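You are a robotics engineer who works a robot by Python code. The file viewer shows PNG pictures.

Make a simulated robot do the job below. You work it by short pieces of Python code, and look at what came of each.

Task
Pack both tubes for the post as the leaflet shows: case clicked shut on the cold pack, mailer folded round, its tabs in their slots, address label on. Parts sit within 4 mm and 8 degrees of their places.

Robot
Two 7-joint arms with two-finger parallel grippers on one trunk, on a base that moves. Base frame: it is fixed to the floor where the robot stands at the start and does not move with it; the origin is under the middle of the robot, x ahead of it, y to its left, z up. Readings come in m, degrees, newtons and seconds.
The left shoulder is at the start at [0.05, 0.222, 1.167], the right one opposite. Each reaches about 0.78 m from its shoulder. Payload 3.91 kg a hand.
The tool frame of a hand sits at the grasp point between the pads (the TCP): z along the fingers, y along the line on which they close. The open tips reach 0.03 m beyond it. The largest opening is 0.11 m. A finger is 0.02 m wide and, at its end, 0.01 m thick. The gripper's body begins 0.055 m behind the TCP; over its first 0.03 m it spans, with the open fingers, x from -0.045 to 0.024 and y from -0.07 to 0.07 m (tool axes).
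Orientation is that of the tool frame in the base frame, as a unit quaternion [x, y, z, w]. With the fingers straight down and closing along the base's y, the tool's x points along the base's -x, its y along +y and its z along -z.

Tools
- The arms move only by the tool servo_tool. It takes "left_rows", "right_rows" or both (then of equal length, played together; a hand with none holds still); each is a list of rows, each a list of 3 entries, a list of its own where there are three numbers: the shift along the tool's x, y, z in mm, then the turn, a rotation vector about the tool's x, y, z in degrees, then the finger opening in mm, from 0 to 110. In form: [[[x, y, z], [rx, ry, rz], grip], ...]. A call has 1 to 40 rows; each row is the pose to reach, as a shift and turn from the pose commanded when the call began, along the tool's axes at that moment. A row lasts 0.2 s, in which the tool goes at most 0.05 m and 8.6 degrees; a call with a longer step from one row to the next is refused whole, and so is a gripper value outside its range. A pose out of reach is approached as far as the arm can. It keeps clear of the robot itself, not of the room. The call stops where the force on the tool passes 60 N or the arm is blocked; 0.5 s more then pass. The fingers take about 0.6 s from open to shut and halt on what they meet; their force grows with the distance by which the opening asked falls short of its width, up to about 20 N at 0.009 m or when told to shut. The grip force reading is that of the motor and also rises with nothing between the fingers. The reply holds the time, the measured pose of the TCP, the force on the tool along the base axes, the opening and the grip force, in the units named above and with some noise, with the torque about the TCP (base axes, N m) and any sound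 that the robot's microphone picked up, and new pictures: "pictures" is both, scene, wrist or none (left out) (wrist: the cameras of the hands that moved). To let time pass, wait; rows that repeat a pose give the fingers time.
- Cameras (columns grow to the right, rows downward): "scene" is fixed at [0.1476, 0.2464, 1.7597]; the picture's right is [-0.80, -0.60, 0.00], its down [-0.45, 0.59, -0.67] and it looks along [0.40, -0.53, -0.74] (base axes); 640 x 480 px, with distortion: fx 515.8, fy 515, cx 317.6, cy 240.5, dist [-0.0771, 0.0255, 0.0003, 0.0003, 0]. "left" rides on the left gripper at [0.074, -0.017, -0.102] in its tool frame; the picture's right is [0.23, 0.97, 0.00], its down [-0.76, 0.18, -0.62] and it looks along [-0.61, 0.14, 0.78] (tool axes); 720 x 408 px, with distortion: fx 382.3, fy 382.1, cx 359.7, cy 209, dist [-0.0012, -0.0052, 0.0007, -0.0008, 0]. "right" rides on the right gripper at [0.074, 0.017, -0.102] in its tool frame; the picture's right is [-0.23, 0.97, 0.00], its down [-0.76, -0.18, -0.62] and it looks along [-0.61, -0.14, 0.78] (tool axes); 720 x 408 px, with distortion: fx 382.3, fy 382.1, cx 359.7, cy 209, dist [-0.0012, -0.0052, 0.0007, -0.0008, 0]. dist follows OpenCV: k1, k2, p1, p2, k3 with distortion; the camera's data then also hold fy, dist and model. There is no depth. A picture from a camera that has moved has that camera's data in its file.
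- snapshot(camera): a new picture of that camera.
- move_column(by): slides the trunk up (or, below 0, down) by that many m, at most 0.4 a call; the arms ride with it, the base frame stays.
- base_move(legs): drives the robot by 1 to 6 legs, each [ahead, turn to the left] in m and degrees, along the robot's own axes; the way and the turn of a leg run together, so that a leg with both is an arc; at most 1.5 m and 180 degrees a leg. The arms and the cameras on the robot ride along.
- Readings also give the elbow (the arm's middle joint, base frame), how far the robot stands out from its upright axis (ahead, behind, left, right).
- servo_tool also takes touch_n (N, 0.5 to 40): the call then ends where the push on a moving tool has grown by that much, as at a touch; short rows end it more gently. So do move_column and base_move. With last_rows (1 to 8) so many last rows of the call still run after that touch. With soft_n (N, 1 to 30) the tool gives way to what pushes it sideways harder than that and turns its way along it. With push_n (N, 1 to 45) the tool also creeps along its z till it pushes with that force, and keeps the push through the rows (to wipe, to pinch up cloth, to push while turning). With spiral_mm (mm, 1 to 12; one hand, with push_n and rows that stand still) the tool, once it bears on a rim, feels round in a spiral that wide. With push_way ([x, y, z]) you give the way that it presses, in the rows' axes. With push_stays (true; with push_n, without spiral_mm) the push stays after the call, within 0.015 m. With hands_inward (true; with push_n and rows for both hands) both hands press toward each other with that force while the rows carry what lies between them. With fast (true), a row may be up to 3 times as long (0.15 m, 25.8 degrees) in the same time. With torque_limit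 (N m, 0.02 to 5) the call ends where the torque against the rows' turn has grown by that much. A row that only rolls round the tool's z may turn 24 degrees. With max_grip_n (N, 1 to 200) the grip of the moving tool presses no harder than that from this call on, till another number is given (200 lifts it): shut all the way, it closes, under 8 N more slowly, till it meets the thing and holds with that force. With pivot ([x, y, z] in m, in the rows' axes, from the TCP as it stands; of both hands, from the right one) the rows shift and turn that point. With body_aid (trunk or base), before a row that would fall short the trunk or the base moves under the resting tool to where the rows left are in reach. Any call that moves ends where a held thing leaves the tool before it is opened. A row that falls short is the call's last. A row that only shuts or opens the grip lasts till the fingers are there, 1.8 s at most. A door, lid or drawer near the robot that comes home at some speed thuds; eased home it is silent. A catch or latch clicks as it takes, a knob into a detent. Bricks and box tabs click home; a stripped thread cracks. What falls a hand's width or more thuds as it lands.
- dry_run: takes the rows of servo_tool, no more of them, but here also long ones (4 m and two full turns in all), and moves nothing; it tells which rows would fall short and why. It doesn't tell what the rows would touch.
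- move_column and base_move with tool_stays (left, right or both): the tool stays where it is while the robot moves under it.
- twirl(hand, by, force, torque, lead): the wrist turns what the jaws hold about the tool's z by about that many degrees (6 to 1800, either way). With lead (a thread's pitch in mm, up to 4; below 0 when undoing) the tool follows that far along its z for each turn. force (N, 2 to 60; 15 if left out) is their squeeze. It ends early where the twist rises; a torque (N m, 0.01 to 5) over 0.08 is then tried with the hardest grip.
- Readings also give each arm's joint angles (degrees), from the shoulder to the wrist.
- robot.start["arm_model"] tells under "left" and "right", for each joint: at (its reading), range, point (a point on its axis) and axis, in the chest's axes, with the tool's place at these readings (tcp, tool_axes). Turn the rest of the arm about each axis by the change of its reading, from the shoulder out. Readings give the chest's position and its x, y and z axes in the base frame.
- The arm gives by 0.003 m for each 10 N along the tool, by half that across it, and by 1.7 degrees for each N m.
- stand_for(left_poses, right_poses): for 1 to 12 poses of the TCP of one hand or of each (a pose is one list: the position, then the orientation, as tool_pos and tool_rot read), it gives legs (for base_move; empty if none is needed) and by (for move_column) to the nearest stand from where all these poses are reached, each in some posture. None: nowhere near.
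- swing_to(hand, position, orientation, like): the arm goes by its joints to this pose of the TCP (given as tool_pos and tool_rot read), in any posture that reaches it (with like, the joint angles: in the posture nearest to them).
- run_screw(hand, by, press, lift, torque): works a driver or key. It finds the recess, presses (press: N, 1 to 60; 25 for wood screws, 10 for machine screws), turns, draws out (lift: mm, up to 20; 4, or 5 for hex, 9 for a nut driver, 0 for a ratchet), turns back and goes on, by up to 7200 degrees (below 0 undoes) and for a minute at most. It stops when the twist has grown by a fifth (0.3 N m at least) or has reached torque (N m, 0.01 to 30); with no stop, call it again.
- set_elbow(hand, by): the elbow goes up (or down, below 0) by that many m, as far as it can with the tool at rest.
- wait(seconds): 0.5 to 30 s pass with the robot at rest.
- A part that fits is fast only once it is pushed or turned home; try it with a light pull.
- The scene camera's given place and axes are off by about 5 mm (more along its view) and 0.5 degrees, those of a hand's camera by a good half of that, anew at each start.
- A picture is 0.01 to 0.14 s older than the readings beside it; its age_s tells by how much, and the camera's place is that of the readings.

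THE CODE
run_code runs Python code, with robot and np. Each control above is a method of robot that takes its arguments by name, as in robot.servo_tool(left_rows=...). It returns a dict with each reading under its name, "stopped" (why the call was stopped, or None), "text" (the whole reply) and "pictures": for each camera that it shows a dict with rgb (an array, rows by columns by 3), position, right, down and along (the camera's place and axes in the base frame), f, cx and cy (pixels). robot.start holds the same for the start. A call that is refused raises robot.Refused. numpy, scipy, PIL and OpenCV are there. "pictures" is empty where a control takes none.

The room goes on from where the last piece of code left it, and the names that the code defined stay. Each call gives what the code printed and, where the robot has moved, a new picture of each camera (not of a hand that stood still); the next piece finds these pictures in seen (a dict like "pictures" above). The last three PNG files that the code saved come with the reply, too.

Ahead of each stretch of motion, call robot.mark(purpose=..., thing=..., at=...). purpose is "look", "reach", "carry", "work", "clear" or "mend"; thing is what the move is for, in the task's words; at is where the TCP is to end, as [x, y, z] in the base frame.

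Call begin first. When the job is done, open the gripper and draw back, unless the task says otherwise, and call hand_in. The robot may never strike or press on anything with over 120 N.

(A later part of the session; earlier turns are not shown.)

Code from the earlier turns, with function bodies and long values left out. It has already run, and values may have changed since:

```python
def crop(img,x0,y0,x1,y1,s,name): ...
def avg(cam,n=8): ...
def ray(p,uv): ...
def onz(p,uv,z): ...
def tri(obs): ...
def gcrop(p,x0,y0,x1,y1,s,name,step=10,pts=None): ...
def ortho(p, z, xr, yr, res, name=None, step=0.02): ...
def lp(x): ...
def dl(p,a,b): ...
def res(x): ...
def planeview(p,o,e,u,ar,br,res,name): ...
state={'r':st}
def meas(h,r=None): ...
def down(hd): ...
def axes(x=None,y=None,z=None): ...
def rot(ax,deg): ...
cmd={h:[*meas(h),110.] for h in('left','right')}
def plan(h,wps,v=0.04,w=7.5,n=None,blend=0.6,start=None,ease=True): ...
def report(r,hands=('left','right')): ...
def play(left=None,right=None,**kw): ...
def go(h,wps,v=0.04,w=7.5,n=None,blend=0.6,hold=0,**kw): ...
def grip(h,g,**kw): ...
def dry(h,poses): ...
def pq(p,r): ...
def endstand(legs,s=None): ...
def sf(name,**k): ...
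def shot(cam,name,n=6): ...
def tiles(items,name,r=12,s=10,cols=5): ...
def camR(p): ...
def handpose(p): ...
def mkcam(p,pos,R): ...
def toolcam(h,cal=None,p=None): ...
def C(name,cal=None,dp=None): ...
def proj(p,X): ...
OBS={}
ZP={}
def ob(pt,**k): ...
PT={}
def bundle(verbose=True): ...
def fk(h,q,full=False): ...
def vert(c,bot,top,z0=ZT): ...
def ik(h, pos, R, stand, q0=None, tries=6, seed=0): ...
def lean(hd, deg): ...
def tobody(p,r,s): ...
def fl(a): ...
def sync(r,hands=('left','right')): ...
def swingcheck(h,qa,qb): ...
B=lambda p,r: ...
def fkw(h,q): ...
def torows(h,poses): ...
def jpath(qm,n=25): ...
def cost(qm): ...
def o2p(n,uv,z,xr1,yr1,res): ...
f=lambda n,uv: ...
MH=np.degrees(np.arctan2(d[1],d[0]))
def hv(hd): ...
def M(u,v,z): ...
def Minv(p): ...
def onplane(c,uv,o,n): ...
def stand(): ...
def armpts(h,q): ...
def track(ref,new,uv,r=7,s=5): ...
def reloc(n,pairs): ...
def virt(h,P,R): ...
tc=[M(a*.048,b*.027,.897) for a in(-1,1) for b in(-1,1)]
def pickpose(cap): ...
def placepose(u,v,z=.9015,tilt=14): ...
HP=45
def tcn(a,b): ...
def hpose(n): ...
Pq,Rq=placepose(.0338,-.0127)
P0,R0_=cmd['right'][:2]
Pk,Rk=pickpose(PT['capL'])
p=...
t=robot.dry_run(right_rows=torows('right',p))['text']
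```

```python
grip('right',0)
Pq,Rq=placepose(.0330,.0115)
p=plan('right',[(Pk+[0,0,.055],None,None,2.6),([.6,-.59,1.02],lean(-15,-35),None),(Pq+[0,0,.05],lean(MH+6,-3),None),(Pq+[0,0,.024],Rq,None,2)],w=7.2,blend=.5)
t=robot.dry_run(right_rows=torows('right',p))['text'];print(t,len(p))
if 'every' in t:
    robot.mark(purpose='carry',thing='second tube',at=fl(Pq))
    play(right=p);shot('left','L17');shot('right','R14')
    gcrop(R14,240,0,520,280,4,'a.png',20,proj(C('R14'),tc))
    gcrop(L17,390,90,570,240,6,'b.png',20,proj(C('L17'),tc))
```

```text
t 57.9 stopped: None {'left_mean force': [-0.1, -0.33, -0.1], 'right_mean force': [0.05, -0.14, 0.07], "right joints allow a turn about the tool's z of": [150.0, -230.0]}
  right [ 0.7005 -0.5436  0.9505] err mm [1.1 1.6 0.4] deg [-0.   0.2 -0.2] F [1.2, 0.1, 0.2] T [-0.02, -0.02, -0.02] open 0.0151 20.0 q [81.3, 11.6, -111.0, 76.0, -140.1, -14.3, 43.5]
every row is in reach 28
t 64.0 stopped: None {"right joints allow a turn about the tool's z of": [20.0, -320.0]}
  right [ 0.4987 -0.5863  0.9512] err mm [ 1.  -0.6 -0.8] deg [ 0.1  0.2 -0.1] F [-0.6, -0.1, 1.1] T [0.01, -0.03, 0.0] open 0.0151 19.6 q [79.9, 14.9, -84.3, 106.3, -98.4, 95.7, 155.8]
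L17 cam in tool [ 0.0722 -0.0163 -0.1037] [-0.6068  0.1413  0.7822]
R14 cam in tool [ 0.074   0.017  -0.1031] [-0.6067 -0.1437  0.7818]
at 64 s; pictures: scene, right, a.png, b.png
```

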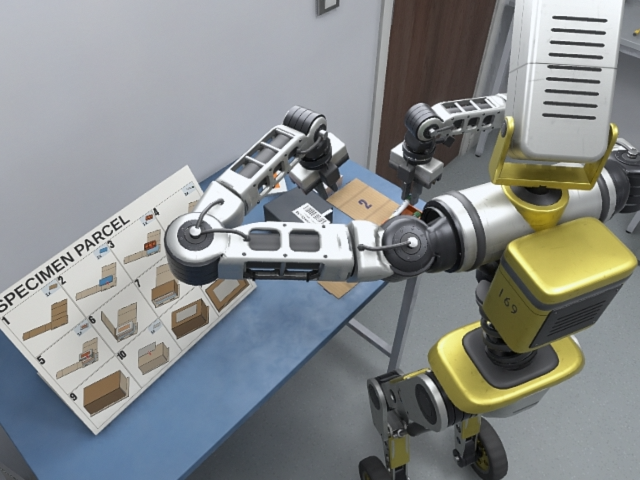

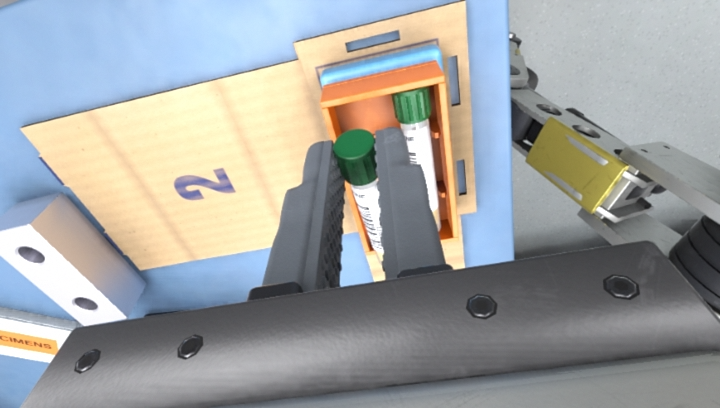

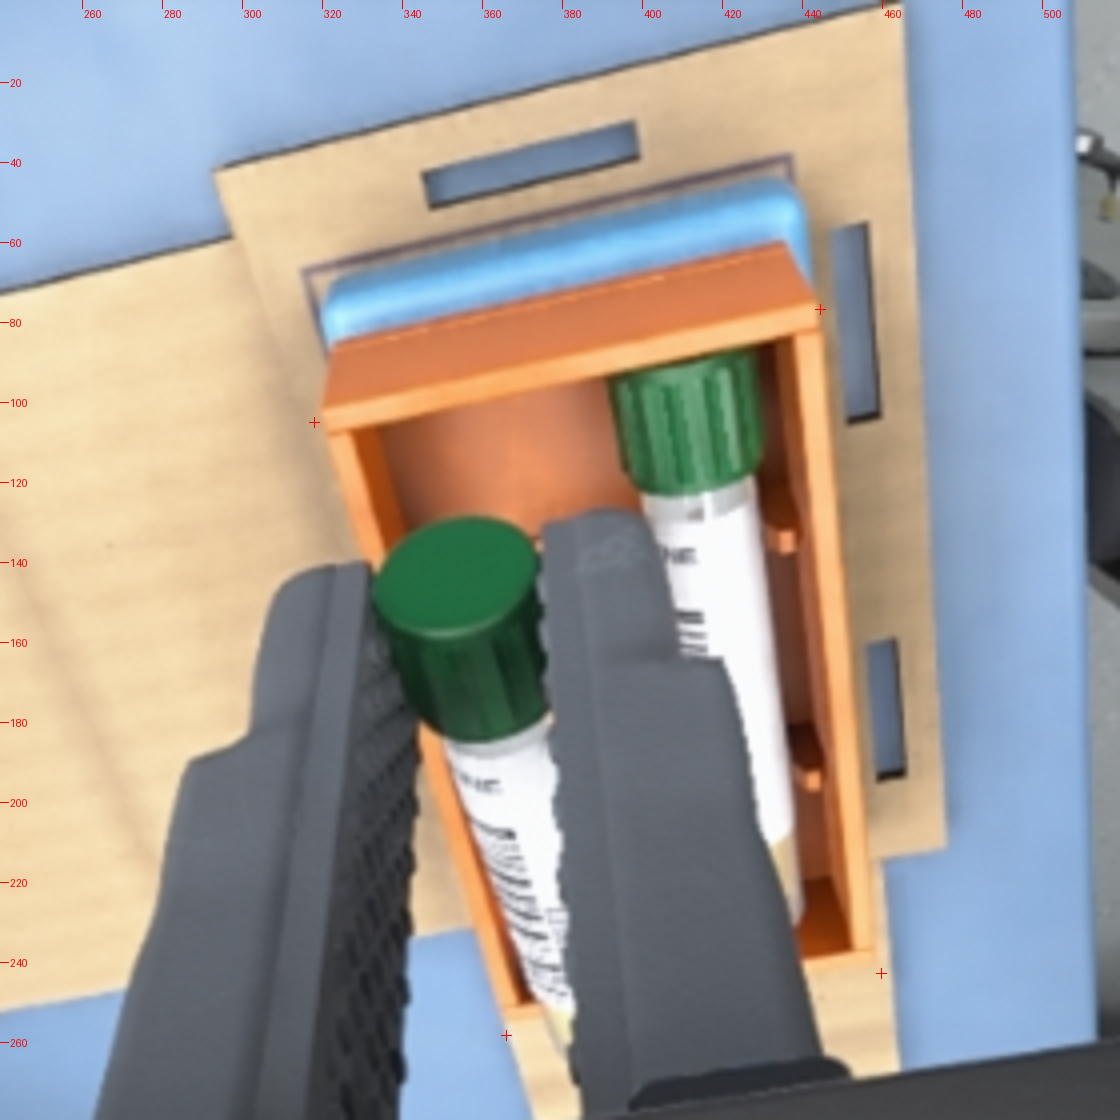

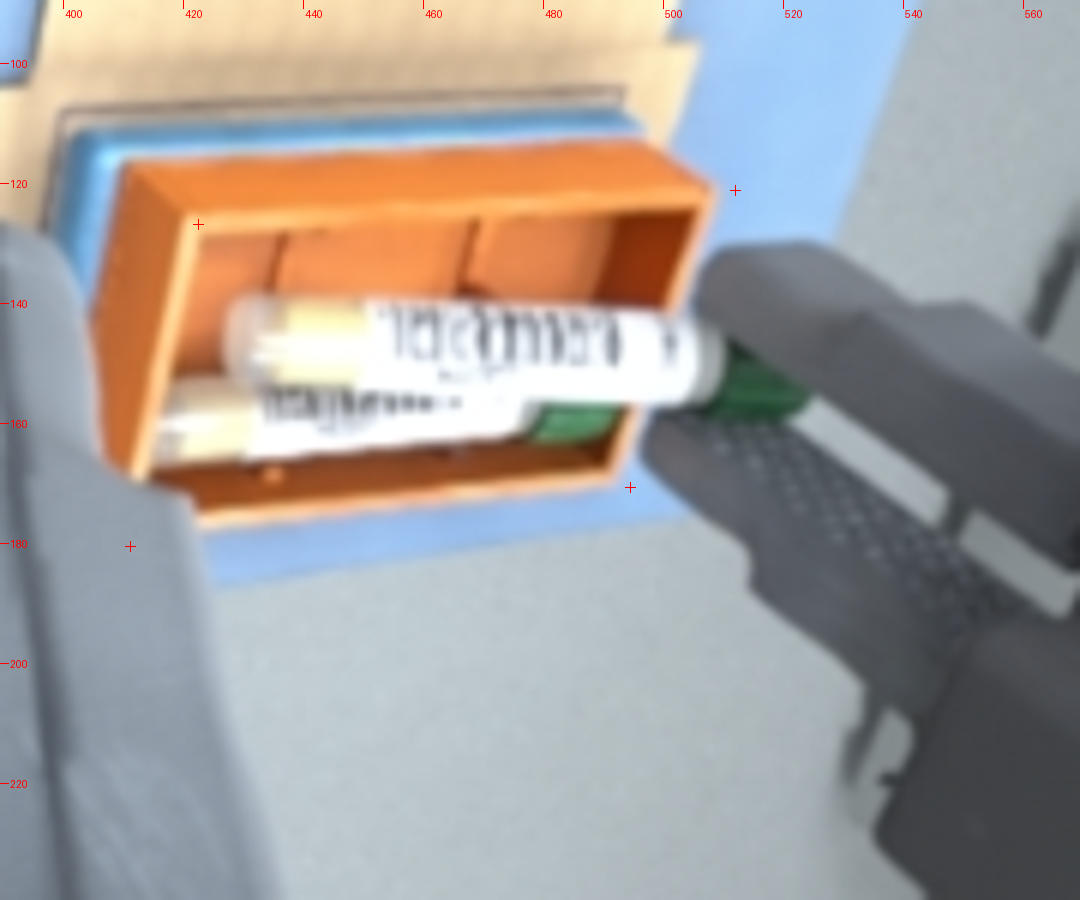

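```python
ob('oFR',R10=(270.8,79.3),R14=(315.7,67.3),L17=(493.3,104.3));ob('oNR',R10=(387.3,52.3),R14=(437,38.3));ob('bNR',R10=(411.8,15.8));ob('bNL',R10=(438.3,218.3),R14=(476,211));ob('oFL',L17=(399.2,108))
ob('bFR',R10=(247.7,56.3),R14=(293,42.5),L17=(506.3,96.5));ZP['bFR']=('base',.0002)
ob('tFR',R10=(269,115.7),R14=(319.7,102),L17=(509.3,120.3));ob('tNR',R10=(387,89),R14=(444,74.5),L17=(492,170));ob('tFL',L17=(420,125.3),R14=(365,252));ob('tNL',R14=(458,237))
for k in('tFR','tNR','tFL'):ZP[k]=('rim',.0003)
del OBS['tNL']
ob('f2R',R14=(21.5,127.5));ob('f2L',R14=(138,270.5))
ob('lidA',L4=(71,115.5),L7=(151.5,120),R9=(354.5,122));ob('lidB',L4=(39.5,163),R8=(347.3,63.5),R9=(346.3,77),R13=(388,94.7));ob('lidC',L7=(93.8,195.3),R8=(481.3,70.7),R9=(492.7,87));ob('lidD',R8=(459.7,33),R9=(468,43.8),S0=(258.5,168))
for k in'ABCD':ZP['lid'+k]=('lid',.0003)
bundle(['lidA','lidB','lidC','lidD'])
for k in('oFL','oFR','oNR','oNL','tFR','tNR','tFL','bFR','bNR','bNL','f1n','f1f','f2L','f2R'):print(k,Minv(PT[k]))
print(Minv(onz(C('R14'),[(458,237)],PT['tFL'][2])))
P,R=hpose('R14');print('TCP',Minv(P),'cmd',Minv(cmd['right'][0]))
ny=R.apply([0,1,0])
cap=onplane(C('R14'),[(353.5,143.5)],P,ny)[0];bot=onplane(C('L17'),[(434,146.3)],P,ny)
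print(Minv(cap),Minv(bot),R.inv().apply(cap-P),R.inv().apply(bot-P),np.linalg.norm(cap-bot[0])+.0065)
```

```text
left [-2.   3.5 -3.6] [-0.28  0.06 -0.18]
right [1.  0.1 0.4] [-0.15  0.23 -0.41]
scene [ 4.1 -2.1  4.7] [-0.35  0.22  0.34]
g [ 29.6753   9.608    0.8494  22.7255 -63.7013  25.3537  46.243   21.602
  55.7445 -54.5094] {'base': np.float64(0.8616), 'cp': np.float64(0.8708), 'f1': np.float64(0.862), 'f2': np.float64(0.8628), 'lid': np.float64(0.8695), 'rim': np.float64(0.894)}
{'prior': 1.4, 'tip0': 0.9, 'tip1': 0.9, 'tip2': 1.1, 'scrleft': 2.9, 'scrright': 2.2, 'dpL0': 0.7, 'dpL1': 0.4, 'dpL17': 0.4, 'dpL4': 0.7, 'dpL7': 0.4, 'dpR0': 0.3, 'dpR10': 0.7, 'dpR13': 0.3, 'dpR14': 0.8, 'dpR2': 0.3, 'dpR8': 0.2, 'dpR9': 0.3, 'L0': 0.5, 'L1': 0.4, 'L17': 1.1, 'L4': 0.3, 'L7': 0.7, 'R0': 0.9, 'R10': 0.6, 'R13': 0.3, 'R14': 1.2, 'R2': 1.6, 'R8': 0.2, 'R9': 0.4, 'S0': 1.1, 'S1': 0.7, 'z': 0.7}
lidA [ 0.7865 -0.4831  0.8693]
lidB [ 0.8249 -0.4387  0.8695]
lidC [ 0.8618 -0.5496  0.8695]
lidD [ 0.9012 -0.5048  0.8695]
oFL [-0.0536  0.0298  0.8616]
oFR [0.0523 0.0297 0.8616]
oNR [ 0.0524 -0.0304  0.8616]
oNL [-0.0529 -0.0305  0.8616]
tFR [0.0469 0.0266 0.8941]
tNR [ 0.047  -0.0275  0.8941]
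tFL [-0.0478  0.027   0.8937]
bFR [0.0657 0.0368 0.8616]
bNR [ 0.0658 -0.0444  0.8615]
bNL [-0.0588 -0.0444  0.8616]
f1n [-0.2563 -0.0318  0.862 ]
f1f [-0.2561  0.0313  0.862 ]
f2L [-0.058   0.197   0.8629]
f2R [0.0577 0.1951 0.8628]
[[-0.0477 -0.027   0.8937]]
TCP [0.0328 0.0126 0.9522] cmd [0.033  0.0115 0.952 ]
[0.041  0.0126 0.9266] [[-0.0382  0.0124  0.9064]] [0.0083 0.     0.0256] [[-0.0709 -0.      0.0459]] 0.08820746514406938
at 64 s; pictures: none, as the robot has not moved
```

```python
Pq,Rq=placepose(.0330,.0109)
go('right',[(Pq+[0,0,.016],None,None),(Pq+[0,0,.0003],None,None)],v=.005,touch_n=3)
shot('left','L18');shot('right','R15')
gcrop(R15,240,0,520,300,3.5,'a.png',20)
gcrop(L18,390,90,570,240,6,'b.png',20)
```

```text
t 66.1 stopped: stopped in row 6 (right hand): the force on the tool changed by as much as was asked; the commanded pose now lies on the row's line, as far along as the tool got {"right joints allow a turn about the tool's z of": [20.0, -320.0], 'stopped in row 6 (right hand)': "the force on the tool changed by as much as was asked; the commanded pose now lies on the row's line, as far along as the tool got"}
  right [ 0.4972 -0.5845  0.9291] err mm [0. 0. 0.] deg [0. 0. 0.] F [-0.2, -0.1, 0.2] T [0.1, -0.01, -0.01] open 0.0151 20.1 q [77.6, 15.3, -86.4, 106.2, -101.2, 93.6, 155.4]
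L18 cam in tool [ 0.0722 -0.0163 -0.1036] [-0.6069  0.1411  0.7822]
R15 cam in tool [ 0.0742  0.0169 -0.1018] [-0.6063 -0.1395  0.783 ]
at 66 s; pictures: scene, right, a.png, b.png
```

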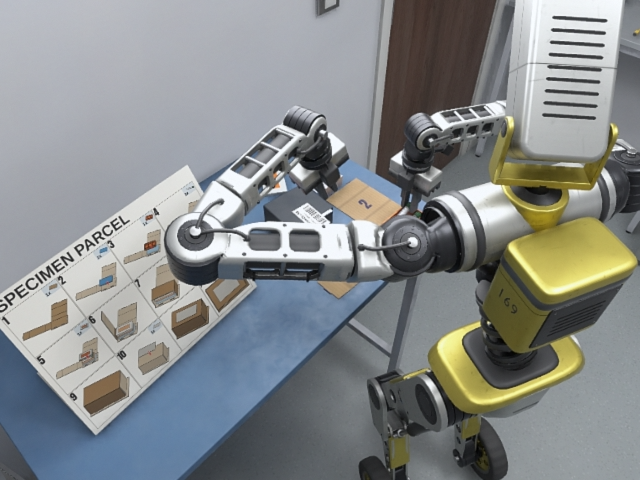

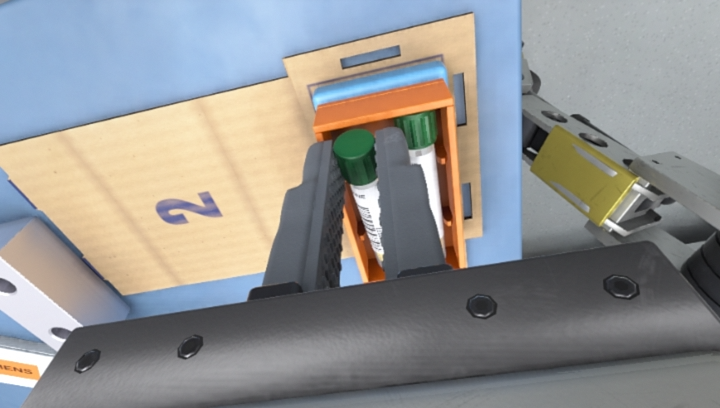

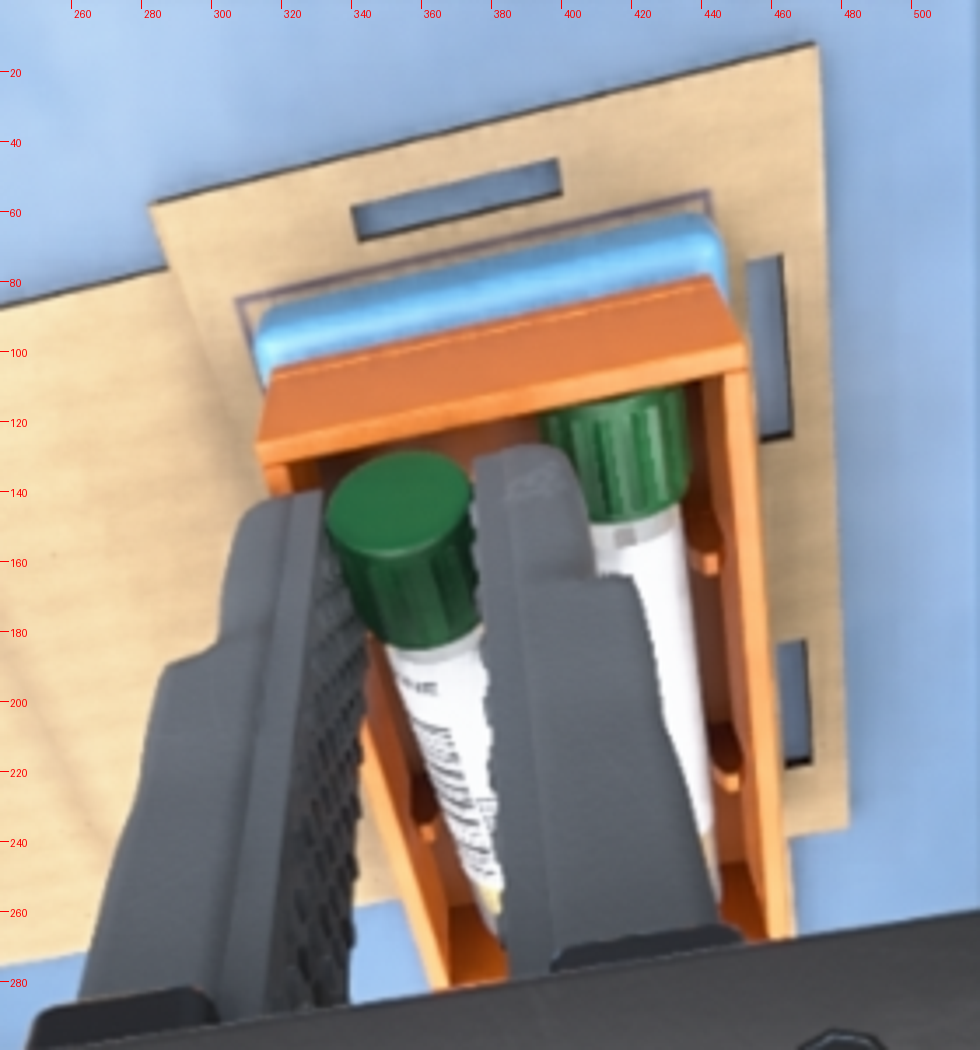

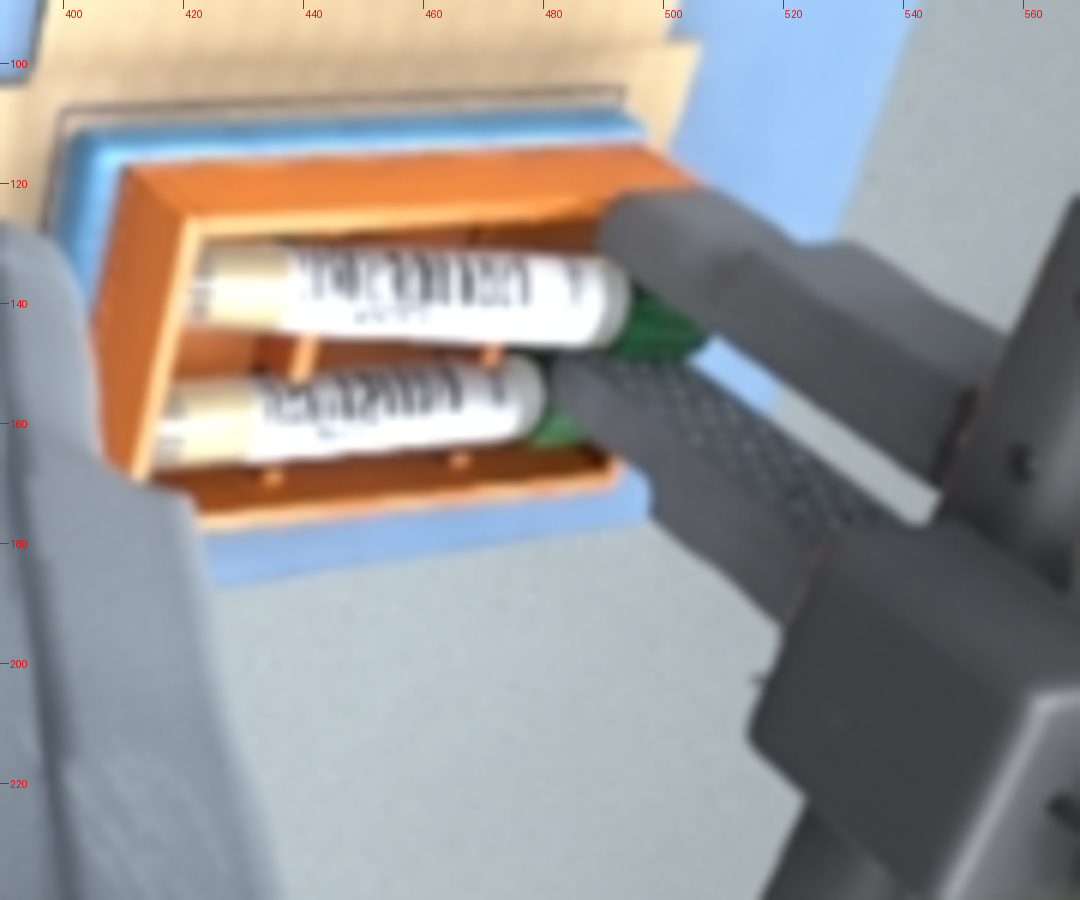

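```python
robot.mark(purpose='clear',thing='second tube',at=fl(M(.19,-.01,.98)))
P0,R0_=cmd['right'][:2]
play(right=[(P0+[0,0,.0005],R0_,14),(P0+[0,0,.0005],R0_,19),(P0+[0,0,.0005],R0_,19)])
LC=np.mean([PT['lid'+k] for k in'ABCD'],0);LH=-41.15
rp_=plan('right',[(P0+[0,0,.035],None,30),(M(.19,-.01,.98),lean(MH,35),110)],n=11)
lp_=plan('left',[([.76,-.45,1.03],down(-35),70),([LC[0],LC[1],.93],down(LH),80)],n=13)
t=robot.dry_run(left_rows=torows('left',lp_),right_rows=torows('right',rp_+rp_[-1:]*2))['text'];print(t)
if 'every' in t:
    robot.mark(purpose='reach',thing='case lid',at=[float(LC[0]),float(LC[1]),.892])
    play(left=lp_,right=rp_);shot('left','L19');shot('right','R16')
    gcrop(L19,200,0,520,260,3.5,'a.png',20,proj(C('L19'),[PT['lid'+k] for k in'ABCD']))
    gcrop(R16,260,60,460,240,6,'b.png',20)
```

```text
t 66.9 stopped: None {'left_mean force': [0.07, -0.23, -0.03], 'right_mean force': [0.25, 0.28, -0.03], "right joints allow a turn about the tool's z of": [20.0, -320.0]}
  right [ 0.4972 -0.5845  0.9291] err mm [ 0.   0.  -0.5] deg [-0.1  0.1  0.2] F [-0.9, -0.1, 0.3] T [-0.02, 0.01, -0.03] open 0.0197 0.0 q [77.6, 15.3, -86.4, 106.2, -101.2, 93.5, 155.4]
every row is in reach
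t 69.9 stopped: None {"left joints allow a turn about the tool's z of": [180.0, -160.0], "right joints allow a turn about the tool's z of": [60.0, -290.0]}
  left [ 0.8431 -0.4919  0.9284] err mm [-0.5  2.2 -1.6] deg [-0.3  0.2  0.7] F [0.2, 0.7, 0.5] T [0.0, 0.0, -0.01] open 0.0788 0.0 q [92.7, 27.8, -109.5, 48.6, -75.6, 77.9, 10.5]
  right [ 0.4569 -0.7404  0.9806] err mm [ 1.2 -1.9  0.6] deg [-0.2 -0.3 -0. ] F [0.1, 0.7, -0.7] T [-0.01, 0.03, 0.05] open 0.1101 0.0 q [66.7, 50.7, -64.9, 102.4, -71.2, 85.0, 113.9]
L19 cam in tool [ 0.0724 -0.0175 -0.1021] [-0.6062  0.1399  0.783 ]
R16 cam in tool [ 0.0727  0.0179 -0.1025] [-0.6053 -0.1409  0.7835]
at 70 s; pictures: scene, right, left, a.png, b.png
```

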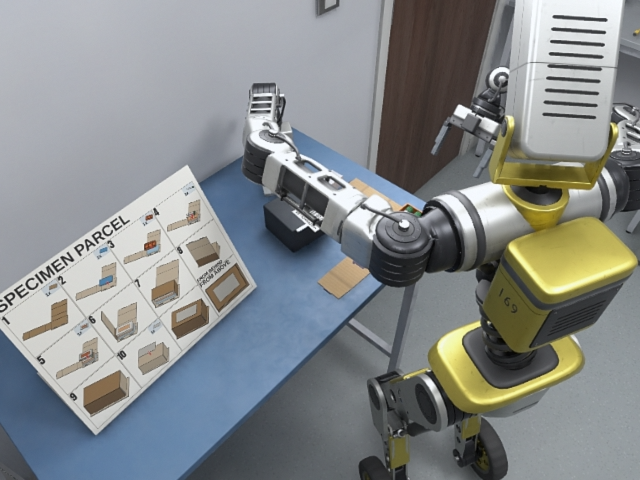

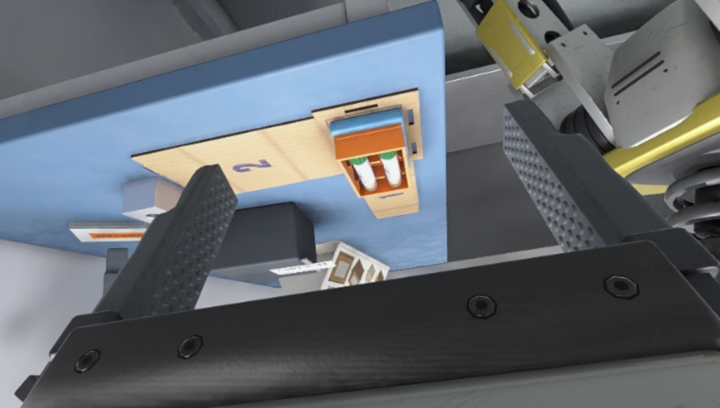

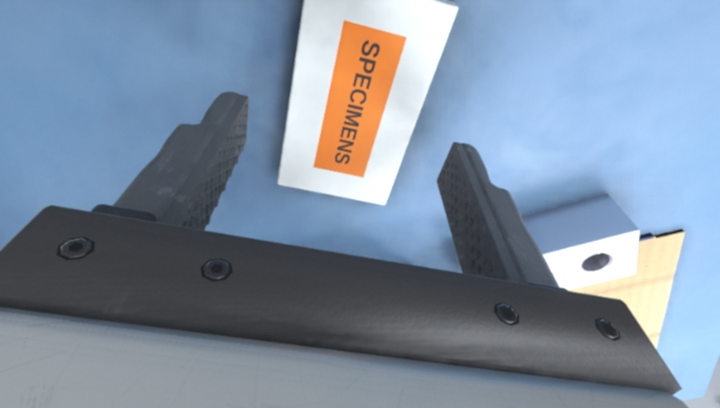

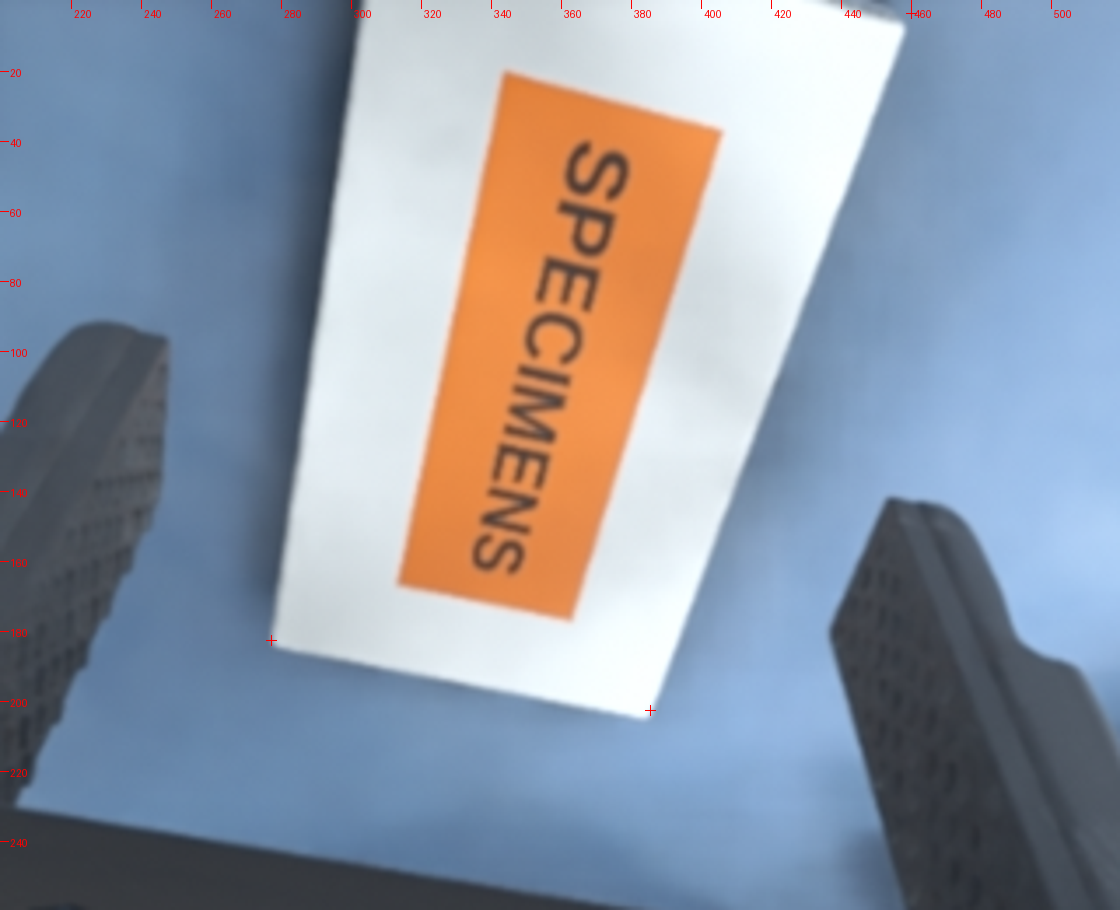

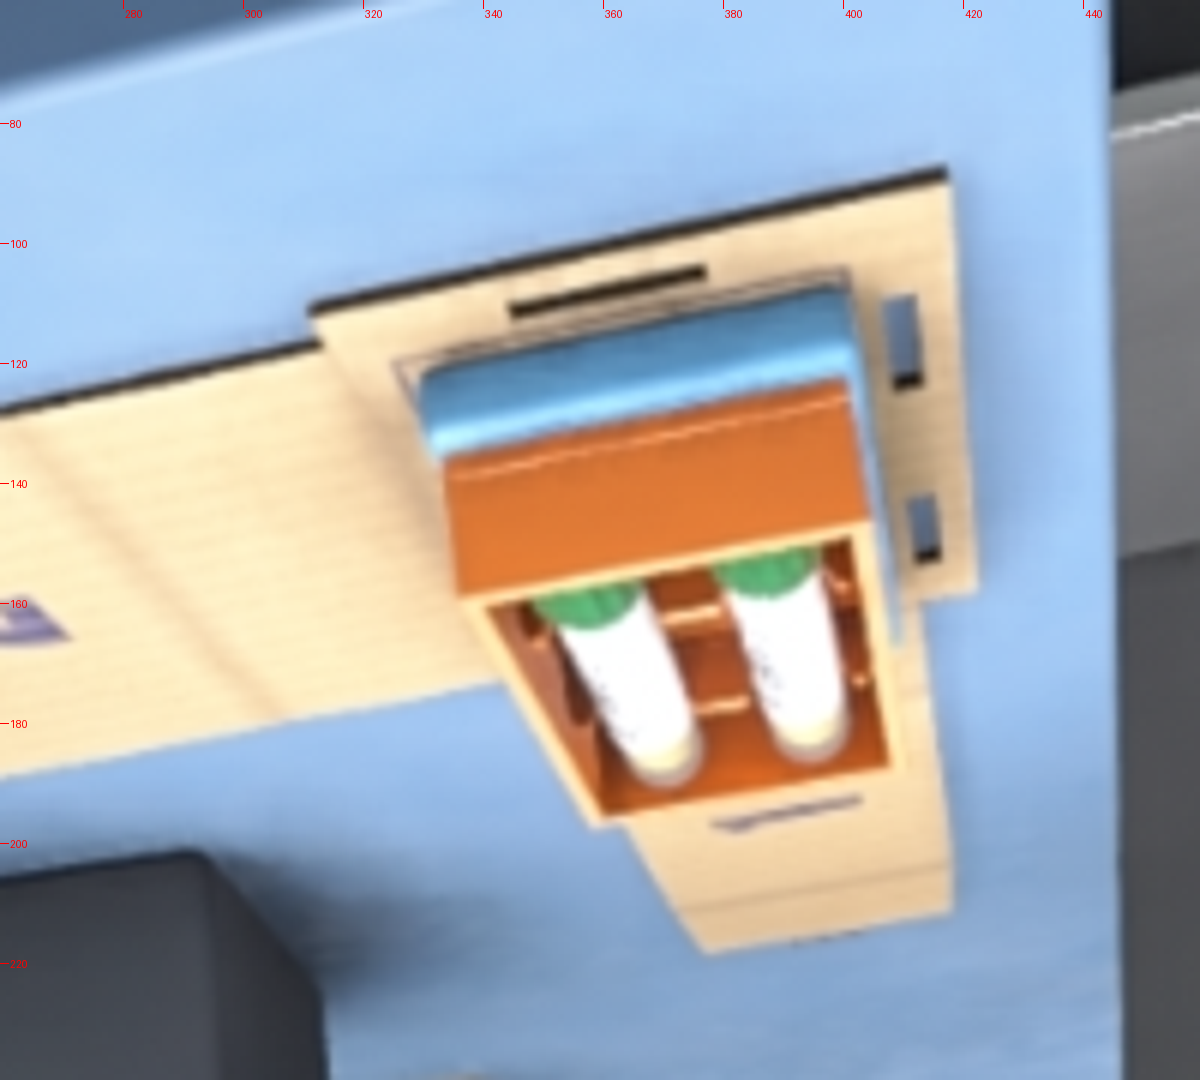

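```python
Pl=np.array([LC[0],LC[1],.8915])+.003*hv(LH)
go('left',[(Pl,down(LH),76)],v=.016)
grip('left',40);shot('left','L20')
assert .055<state['r']['left_opening']<.062
Pz=M(-.0004+.003,-.0006,.894+.0025+.022)
robot.mark(purpose='carry',thing='case lid',at=fl(Pz))
go('left',[(Pl+[-.01,0,.09],None,None),([.70,-.53,1.0],down(-65),None),(Pz+[.03,0,.06],down(MH+3),None),(Pz+[0,0,.014],down(MH),None,1.8)])
shot('left','L21');shot('right','R17')
gcrop(L21,230,0,520,270,4,'a.png',20)
gcrop(R17,290,70,450,230,7,'b.png',10)
```

```text
t 71.0 stopped: None {"left joints allow a turn about the tool's z of": [180.0, -170.0]}
  left [ 0.8458 -0.4952  0.8906] err mm [-0.   0.8 -0.9] deg [-0.1 -0.1  0.2] F [-1.0, -0.6, 1.0] T [0.05, -0.01, 0.01] open 0.0757 0.1 q [88.1, 25.4, -109.5, 43.9, -76.1, 74.6, 8.2]
t 71.6 stopped: None {'left_mean force': [-0.08, 0.29, 1.51], 'right_mean force': [-0.07, 0.0, 0.19], "left joints allow a turn about the tool's z of": [180.0, -170.0]}
  left [ 0.846  -0.495   0.8906] err mm [ 0.2  1.  -0.9] deg [-0.  -0.1  0.2] F [1.1, 1.3, 2.9] T [0.04, -0.07, -0.01] open 0.0581 19.7 q [88.1, 25.4, -109.5, 43.9, -76.1, 74.6, 8.2]
L20 cam in tool [ 0.0721 -0.0173 -0.1027] [-0.6058  0.1446  0.7824]
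t 75.0 stopped: None {"left joints allow a turn about the tool's z of": [200.0, -140.0]}
  left [ 0.4889 -0.5533  0.9326] err mm [-0.8  0.7  0.1] deg [0.  0.2 0.4] F [0.0, -0.8, -0.7] T [-0.03, 0.01, 0.0] open 0.0583 19.9 q [101.4, 19.3, -110.0, 116.3, -87.2, 70.7, 29.8]
L21 cam in tool [ 0.0727 -0.0177 -0.1015] [-0.6049  0.1428  0.7834]
R17 cam in tool [ 0.073   0.0179 -0.1023] [-0.6079 -0.1408  0.7814]
at 75 s; pictures: scene, left, a.png, b.png
```

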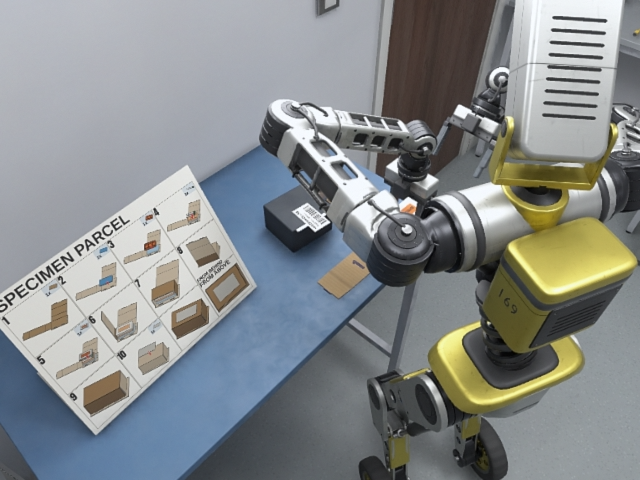

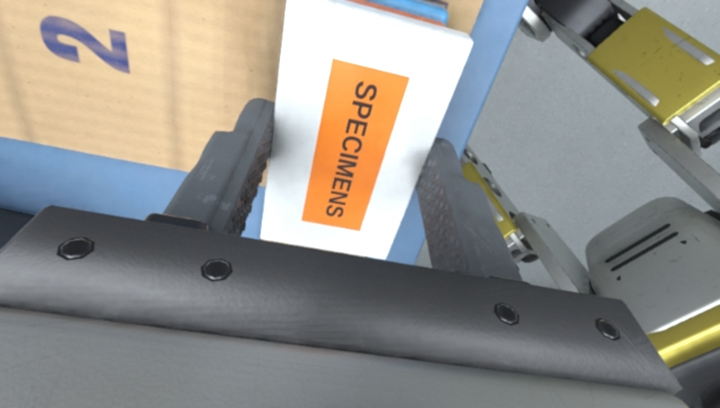

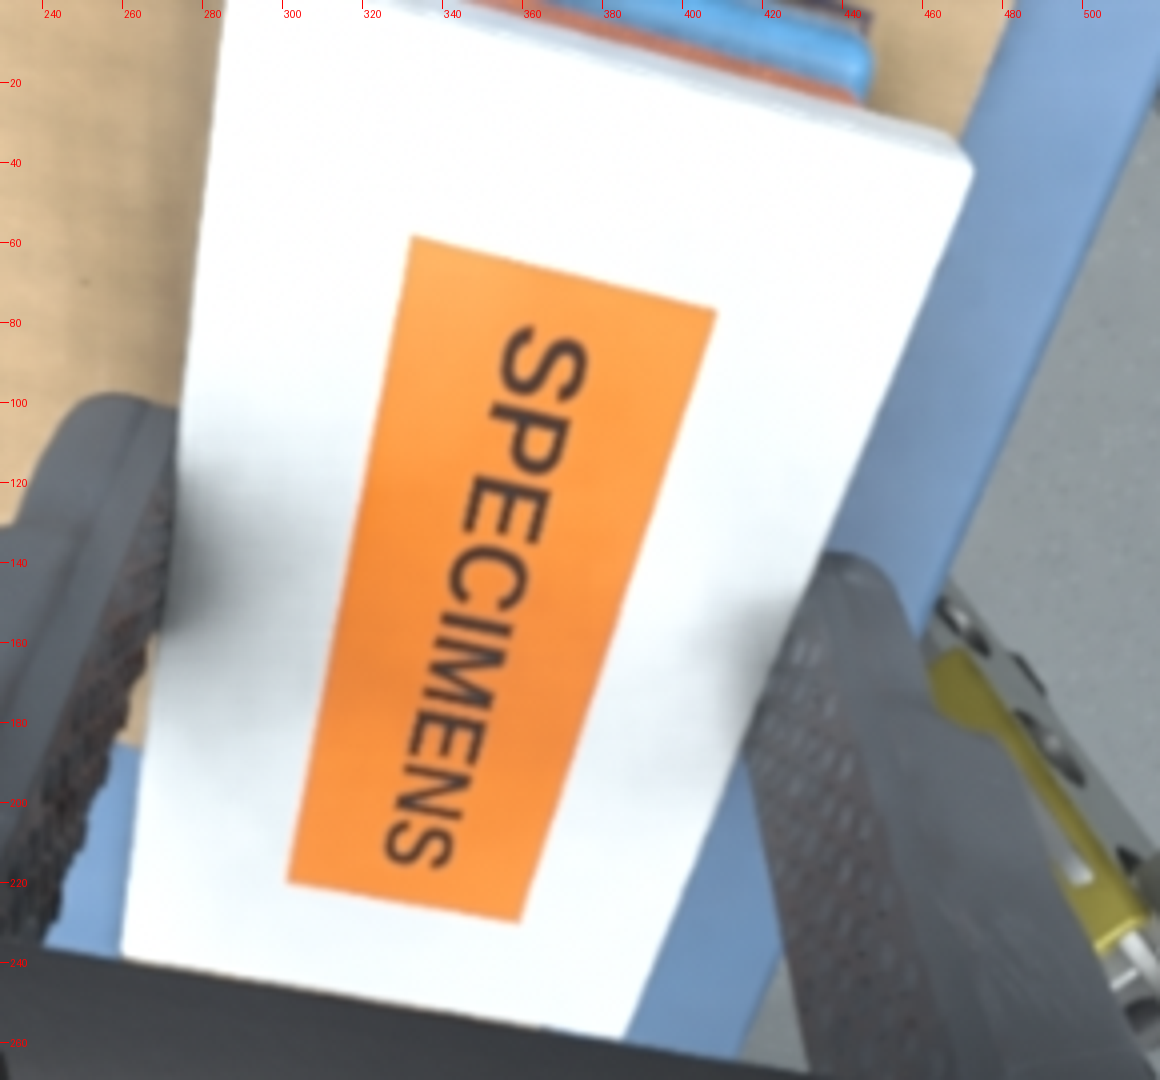

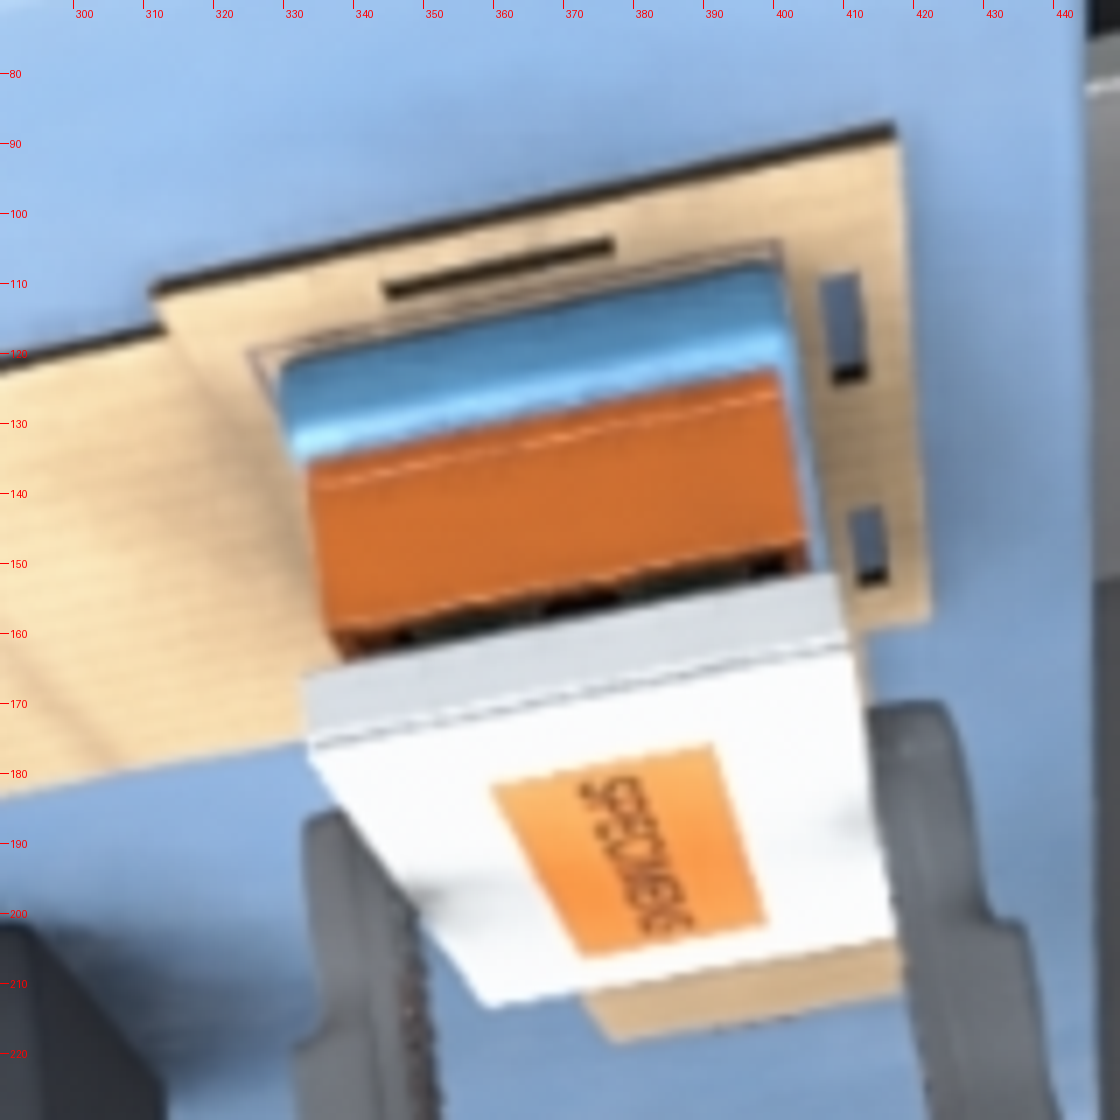

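```python
ob('oFR',R17=(325.3,119.8));ob('oNR',R17=(401,104),L21=(447,3.3));ob('bFR',R17=(311,112.7));ob('bNR',R17=(417.8,89.3));ob('bNL',R17=(422.3,158))
ob('oFR',R15=(307.3,85.3));ob('oNR',R15=(441.7,54.5));ob('bFR',R15=(281.7,58.3));ob('bNR',R15=(473,12.3));ob('bNL',R15=(482,235.5))
for k,a,b in zip('abcd',[(359.6,181.7),(391.3,175.7),(399.3,201.6),(373,206.6)],[(332.3,58),(408.8,77),(359.7,230.3),(300.8,220)]):ob('st'+k,R17=a,L21=b)
ob('uFR',R15=(312.5,126),R17=(335.9,159.3));ob('uNR',R15=(452.5,97),R17=(404.7,146));ob('ubN',R15=(442,78),R17=(400.7,122.2),L21=(442.3,22));ob('ubF',R15=(317.3,105),R17=(333.2,135.7))
ob('lbN',R17=(409,151.3),L21=(465.5,32))
bundle([])
for k in['sta','stb','stc','std','uFR','uNR','ubF','ubN','lbN','oNR','oFR']:print(k,Minv(PT[k]))
print('lid centre',Minv(np.mean([PT['st'+k] for k in'abcd'],0)))
print('tray FL',Minv(onz(C('R17'),[(357.7,197.5)],.894)))
print('lid low edge',Minv(onplane(C('R17'),[(332.3,166.2),(409,151.3)],M(.05,0,0),hv(MH))),'tray',Minv(onplane(C('R17'),[(335.9,159.3),(404.7,146)],M(.047,0,0),hv(MH))))
zl=np.mean([PT['st'+k][2] for k in'abcd']);print(Minv(onz(C('L21'),[(473.3,41.5),(385.5,259),(259.5,237.5)],zl)))
print('TCP',Minv(hpose('L21')[0]),Minv(cmd['left'][0]))
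```

```text
left [-1.8  3.5 -3.5] [-0.28  0.01 -0.18]
right [1.3 0.2 0.4] [-0.15  0.19 -0.39]
scene [ 4.2 -2.1  4.9] [-0.35  0.21  0.34]
g [ 29.9085   9.6278   0.9388  22.8493 -63.6229  25.3915  46.311   21.7193
  55.8234 -54.4222] {'base': np.float64(0.8618), 'cp': np.float64(0.8709), 'f1': np.float64(0.8622), 'f2': np.float64(0.8629), 'lid': np.float64(0.8695), 'rim': np.float64(0.8941)}
{'prior': 1.3, 'tip0': 0.9, 'tip1': 0.9, 'tip2': 1.1, 'scrleft': 3.0, 'scrright': 2.3, 'dpL0': 0.7, 'dpL1': 0.3, 'dpL17': 0.3, 'dpL21': 0.3, 'dpL4': 0.6, 'dpL7': 0.3, 'dpR0': 0.4, 'dpR10': 0.8, 'dpR13': 0.3, 'dpR14': 1.3, 'dpR15': 1.0, 'dpR17': 0.2, 'dpR2': 0.3, 'dpR8': 0.2, 'dpR9': 0.3, 'L0': 0.5, 'L1': 0.3, 'L17': 1.1, 'L21': 0.5, 'L4': 0.3, 'L7': 0.7, 'R0': 0.8, 'R10': 0.6, 'R13': 0.3, 'R14': 1.2, 'R15': 0.5, 'R17': 0.9, 'R2': 1.6, 'R8': 0.2, 'R9': 0.4, 'S0': 1.1, 'S1': 0.7, 'z': 0.7}
sta [0.0346 0.0117 0.9117]
stb [ 0.0346 -0.014   0.9116]
stc [-0.0357 -0.0145  0.9111]
std [-0.0356  0.0116  0.9114]
uFR [0.0473 0.0254 0.895 ]
uNR [ 0.0469 -0.0282  0.8949]
ubF [0.047  0.0254 0.8743]
ubN [ 0.0469 -0.028   0.8746]
lbN [ 0.0503 -0.0301  0.9013]
oNR [ 0.0521 -0.0305  0.8618]
oFR [0.0521 0.0296 0.8618]
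lid centre [-0.0005 -0.0013  0.9114]
tray FL [[-0.0516  0.0271  0.894 ]]
lid low edge [[ 0.05    0.0283  0.9014]
 [ 0.05   -0.0303  0.9012]] tray [[ 0.047   0.0256  0.8948]
 [ 0.047  -0.0279  0.8949]]
[[ 0.05   -0.0303  0.9114]
 [-0.0502 -0.0307  0.9114]
 [-0.05    0.0281  0.9114]]
TCP [ 0.0015 -0.0013  0.932 ] [ 0.0026 -0.0006  0.9325]
at 75 s; pictures: none, as the robot has not moved
```

```python
go('left',[(Pz+[0,0,-.003],None,None)],v=.0035,touch_n=5)
shot('right','R18')
gcrop(R18,290,70,450,230,7,'b.png',10)
```

```text
t 76.3 stopped: stopped in row 4 (left hand): the force on the tool changed by as much as was asked; the commanded pose now lies on the row's line, as far along as the tool got {"left joints allow a turn about the tool's z of": [200.0, -140.0], 'stopped in row 4 (left hand)': "the force on the tool changed by as much as was asked; the commanded pose now lies on the row's line, as far along as the tool got"}
  left [ 0.4904 -0.5548  0.9274] err mm [0. 0. 0.] deg [0. 0. 0.] F [0.0, 0.2, 0.5] T [-0.02, 0.01, 0.0] open 0.0583 19.6 q [100.6, 19.1, -110.5, 115.9, -88.0, 70.3, 29.8]
R18 cam in tool [ 0.073   0.0179 -0.1023] [-0.6079 -0.1409  0.7814]
at 76 s; pictures: scene, left, b.png
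```

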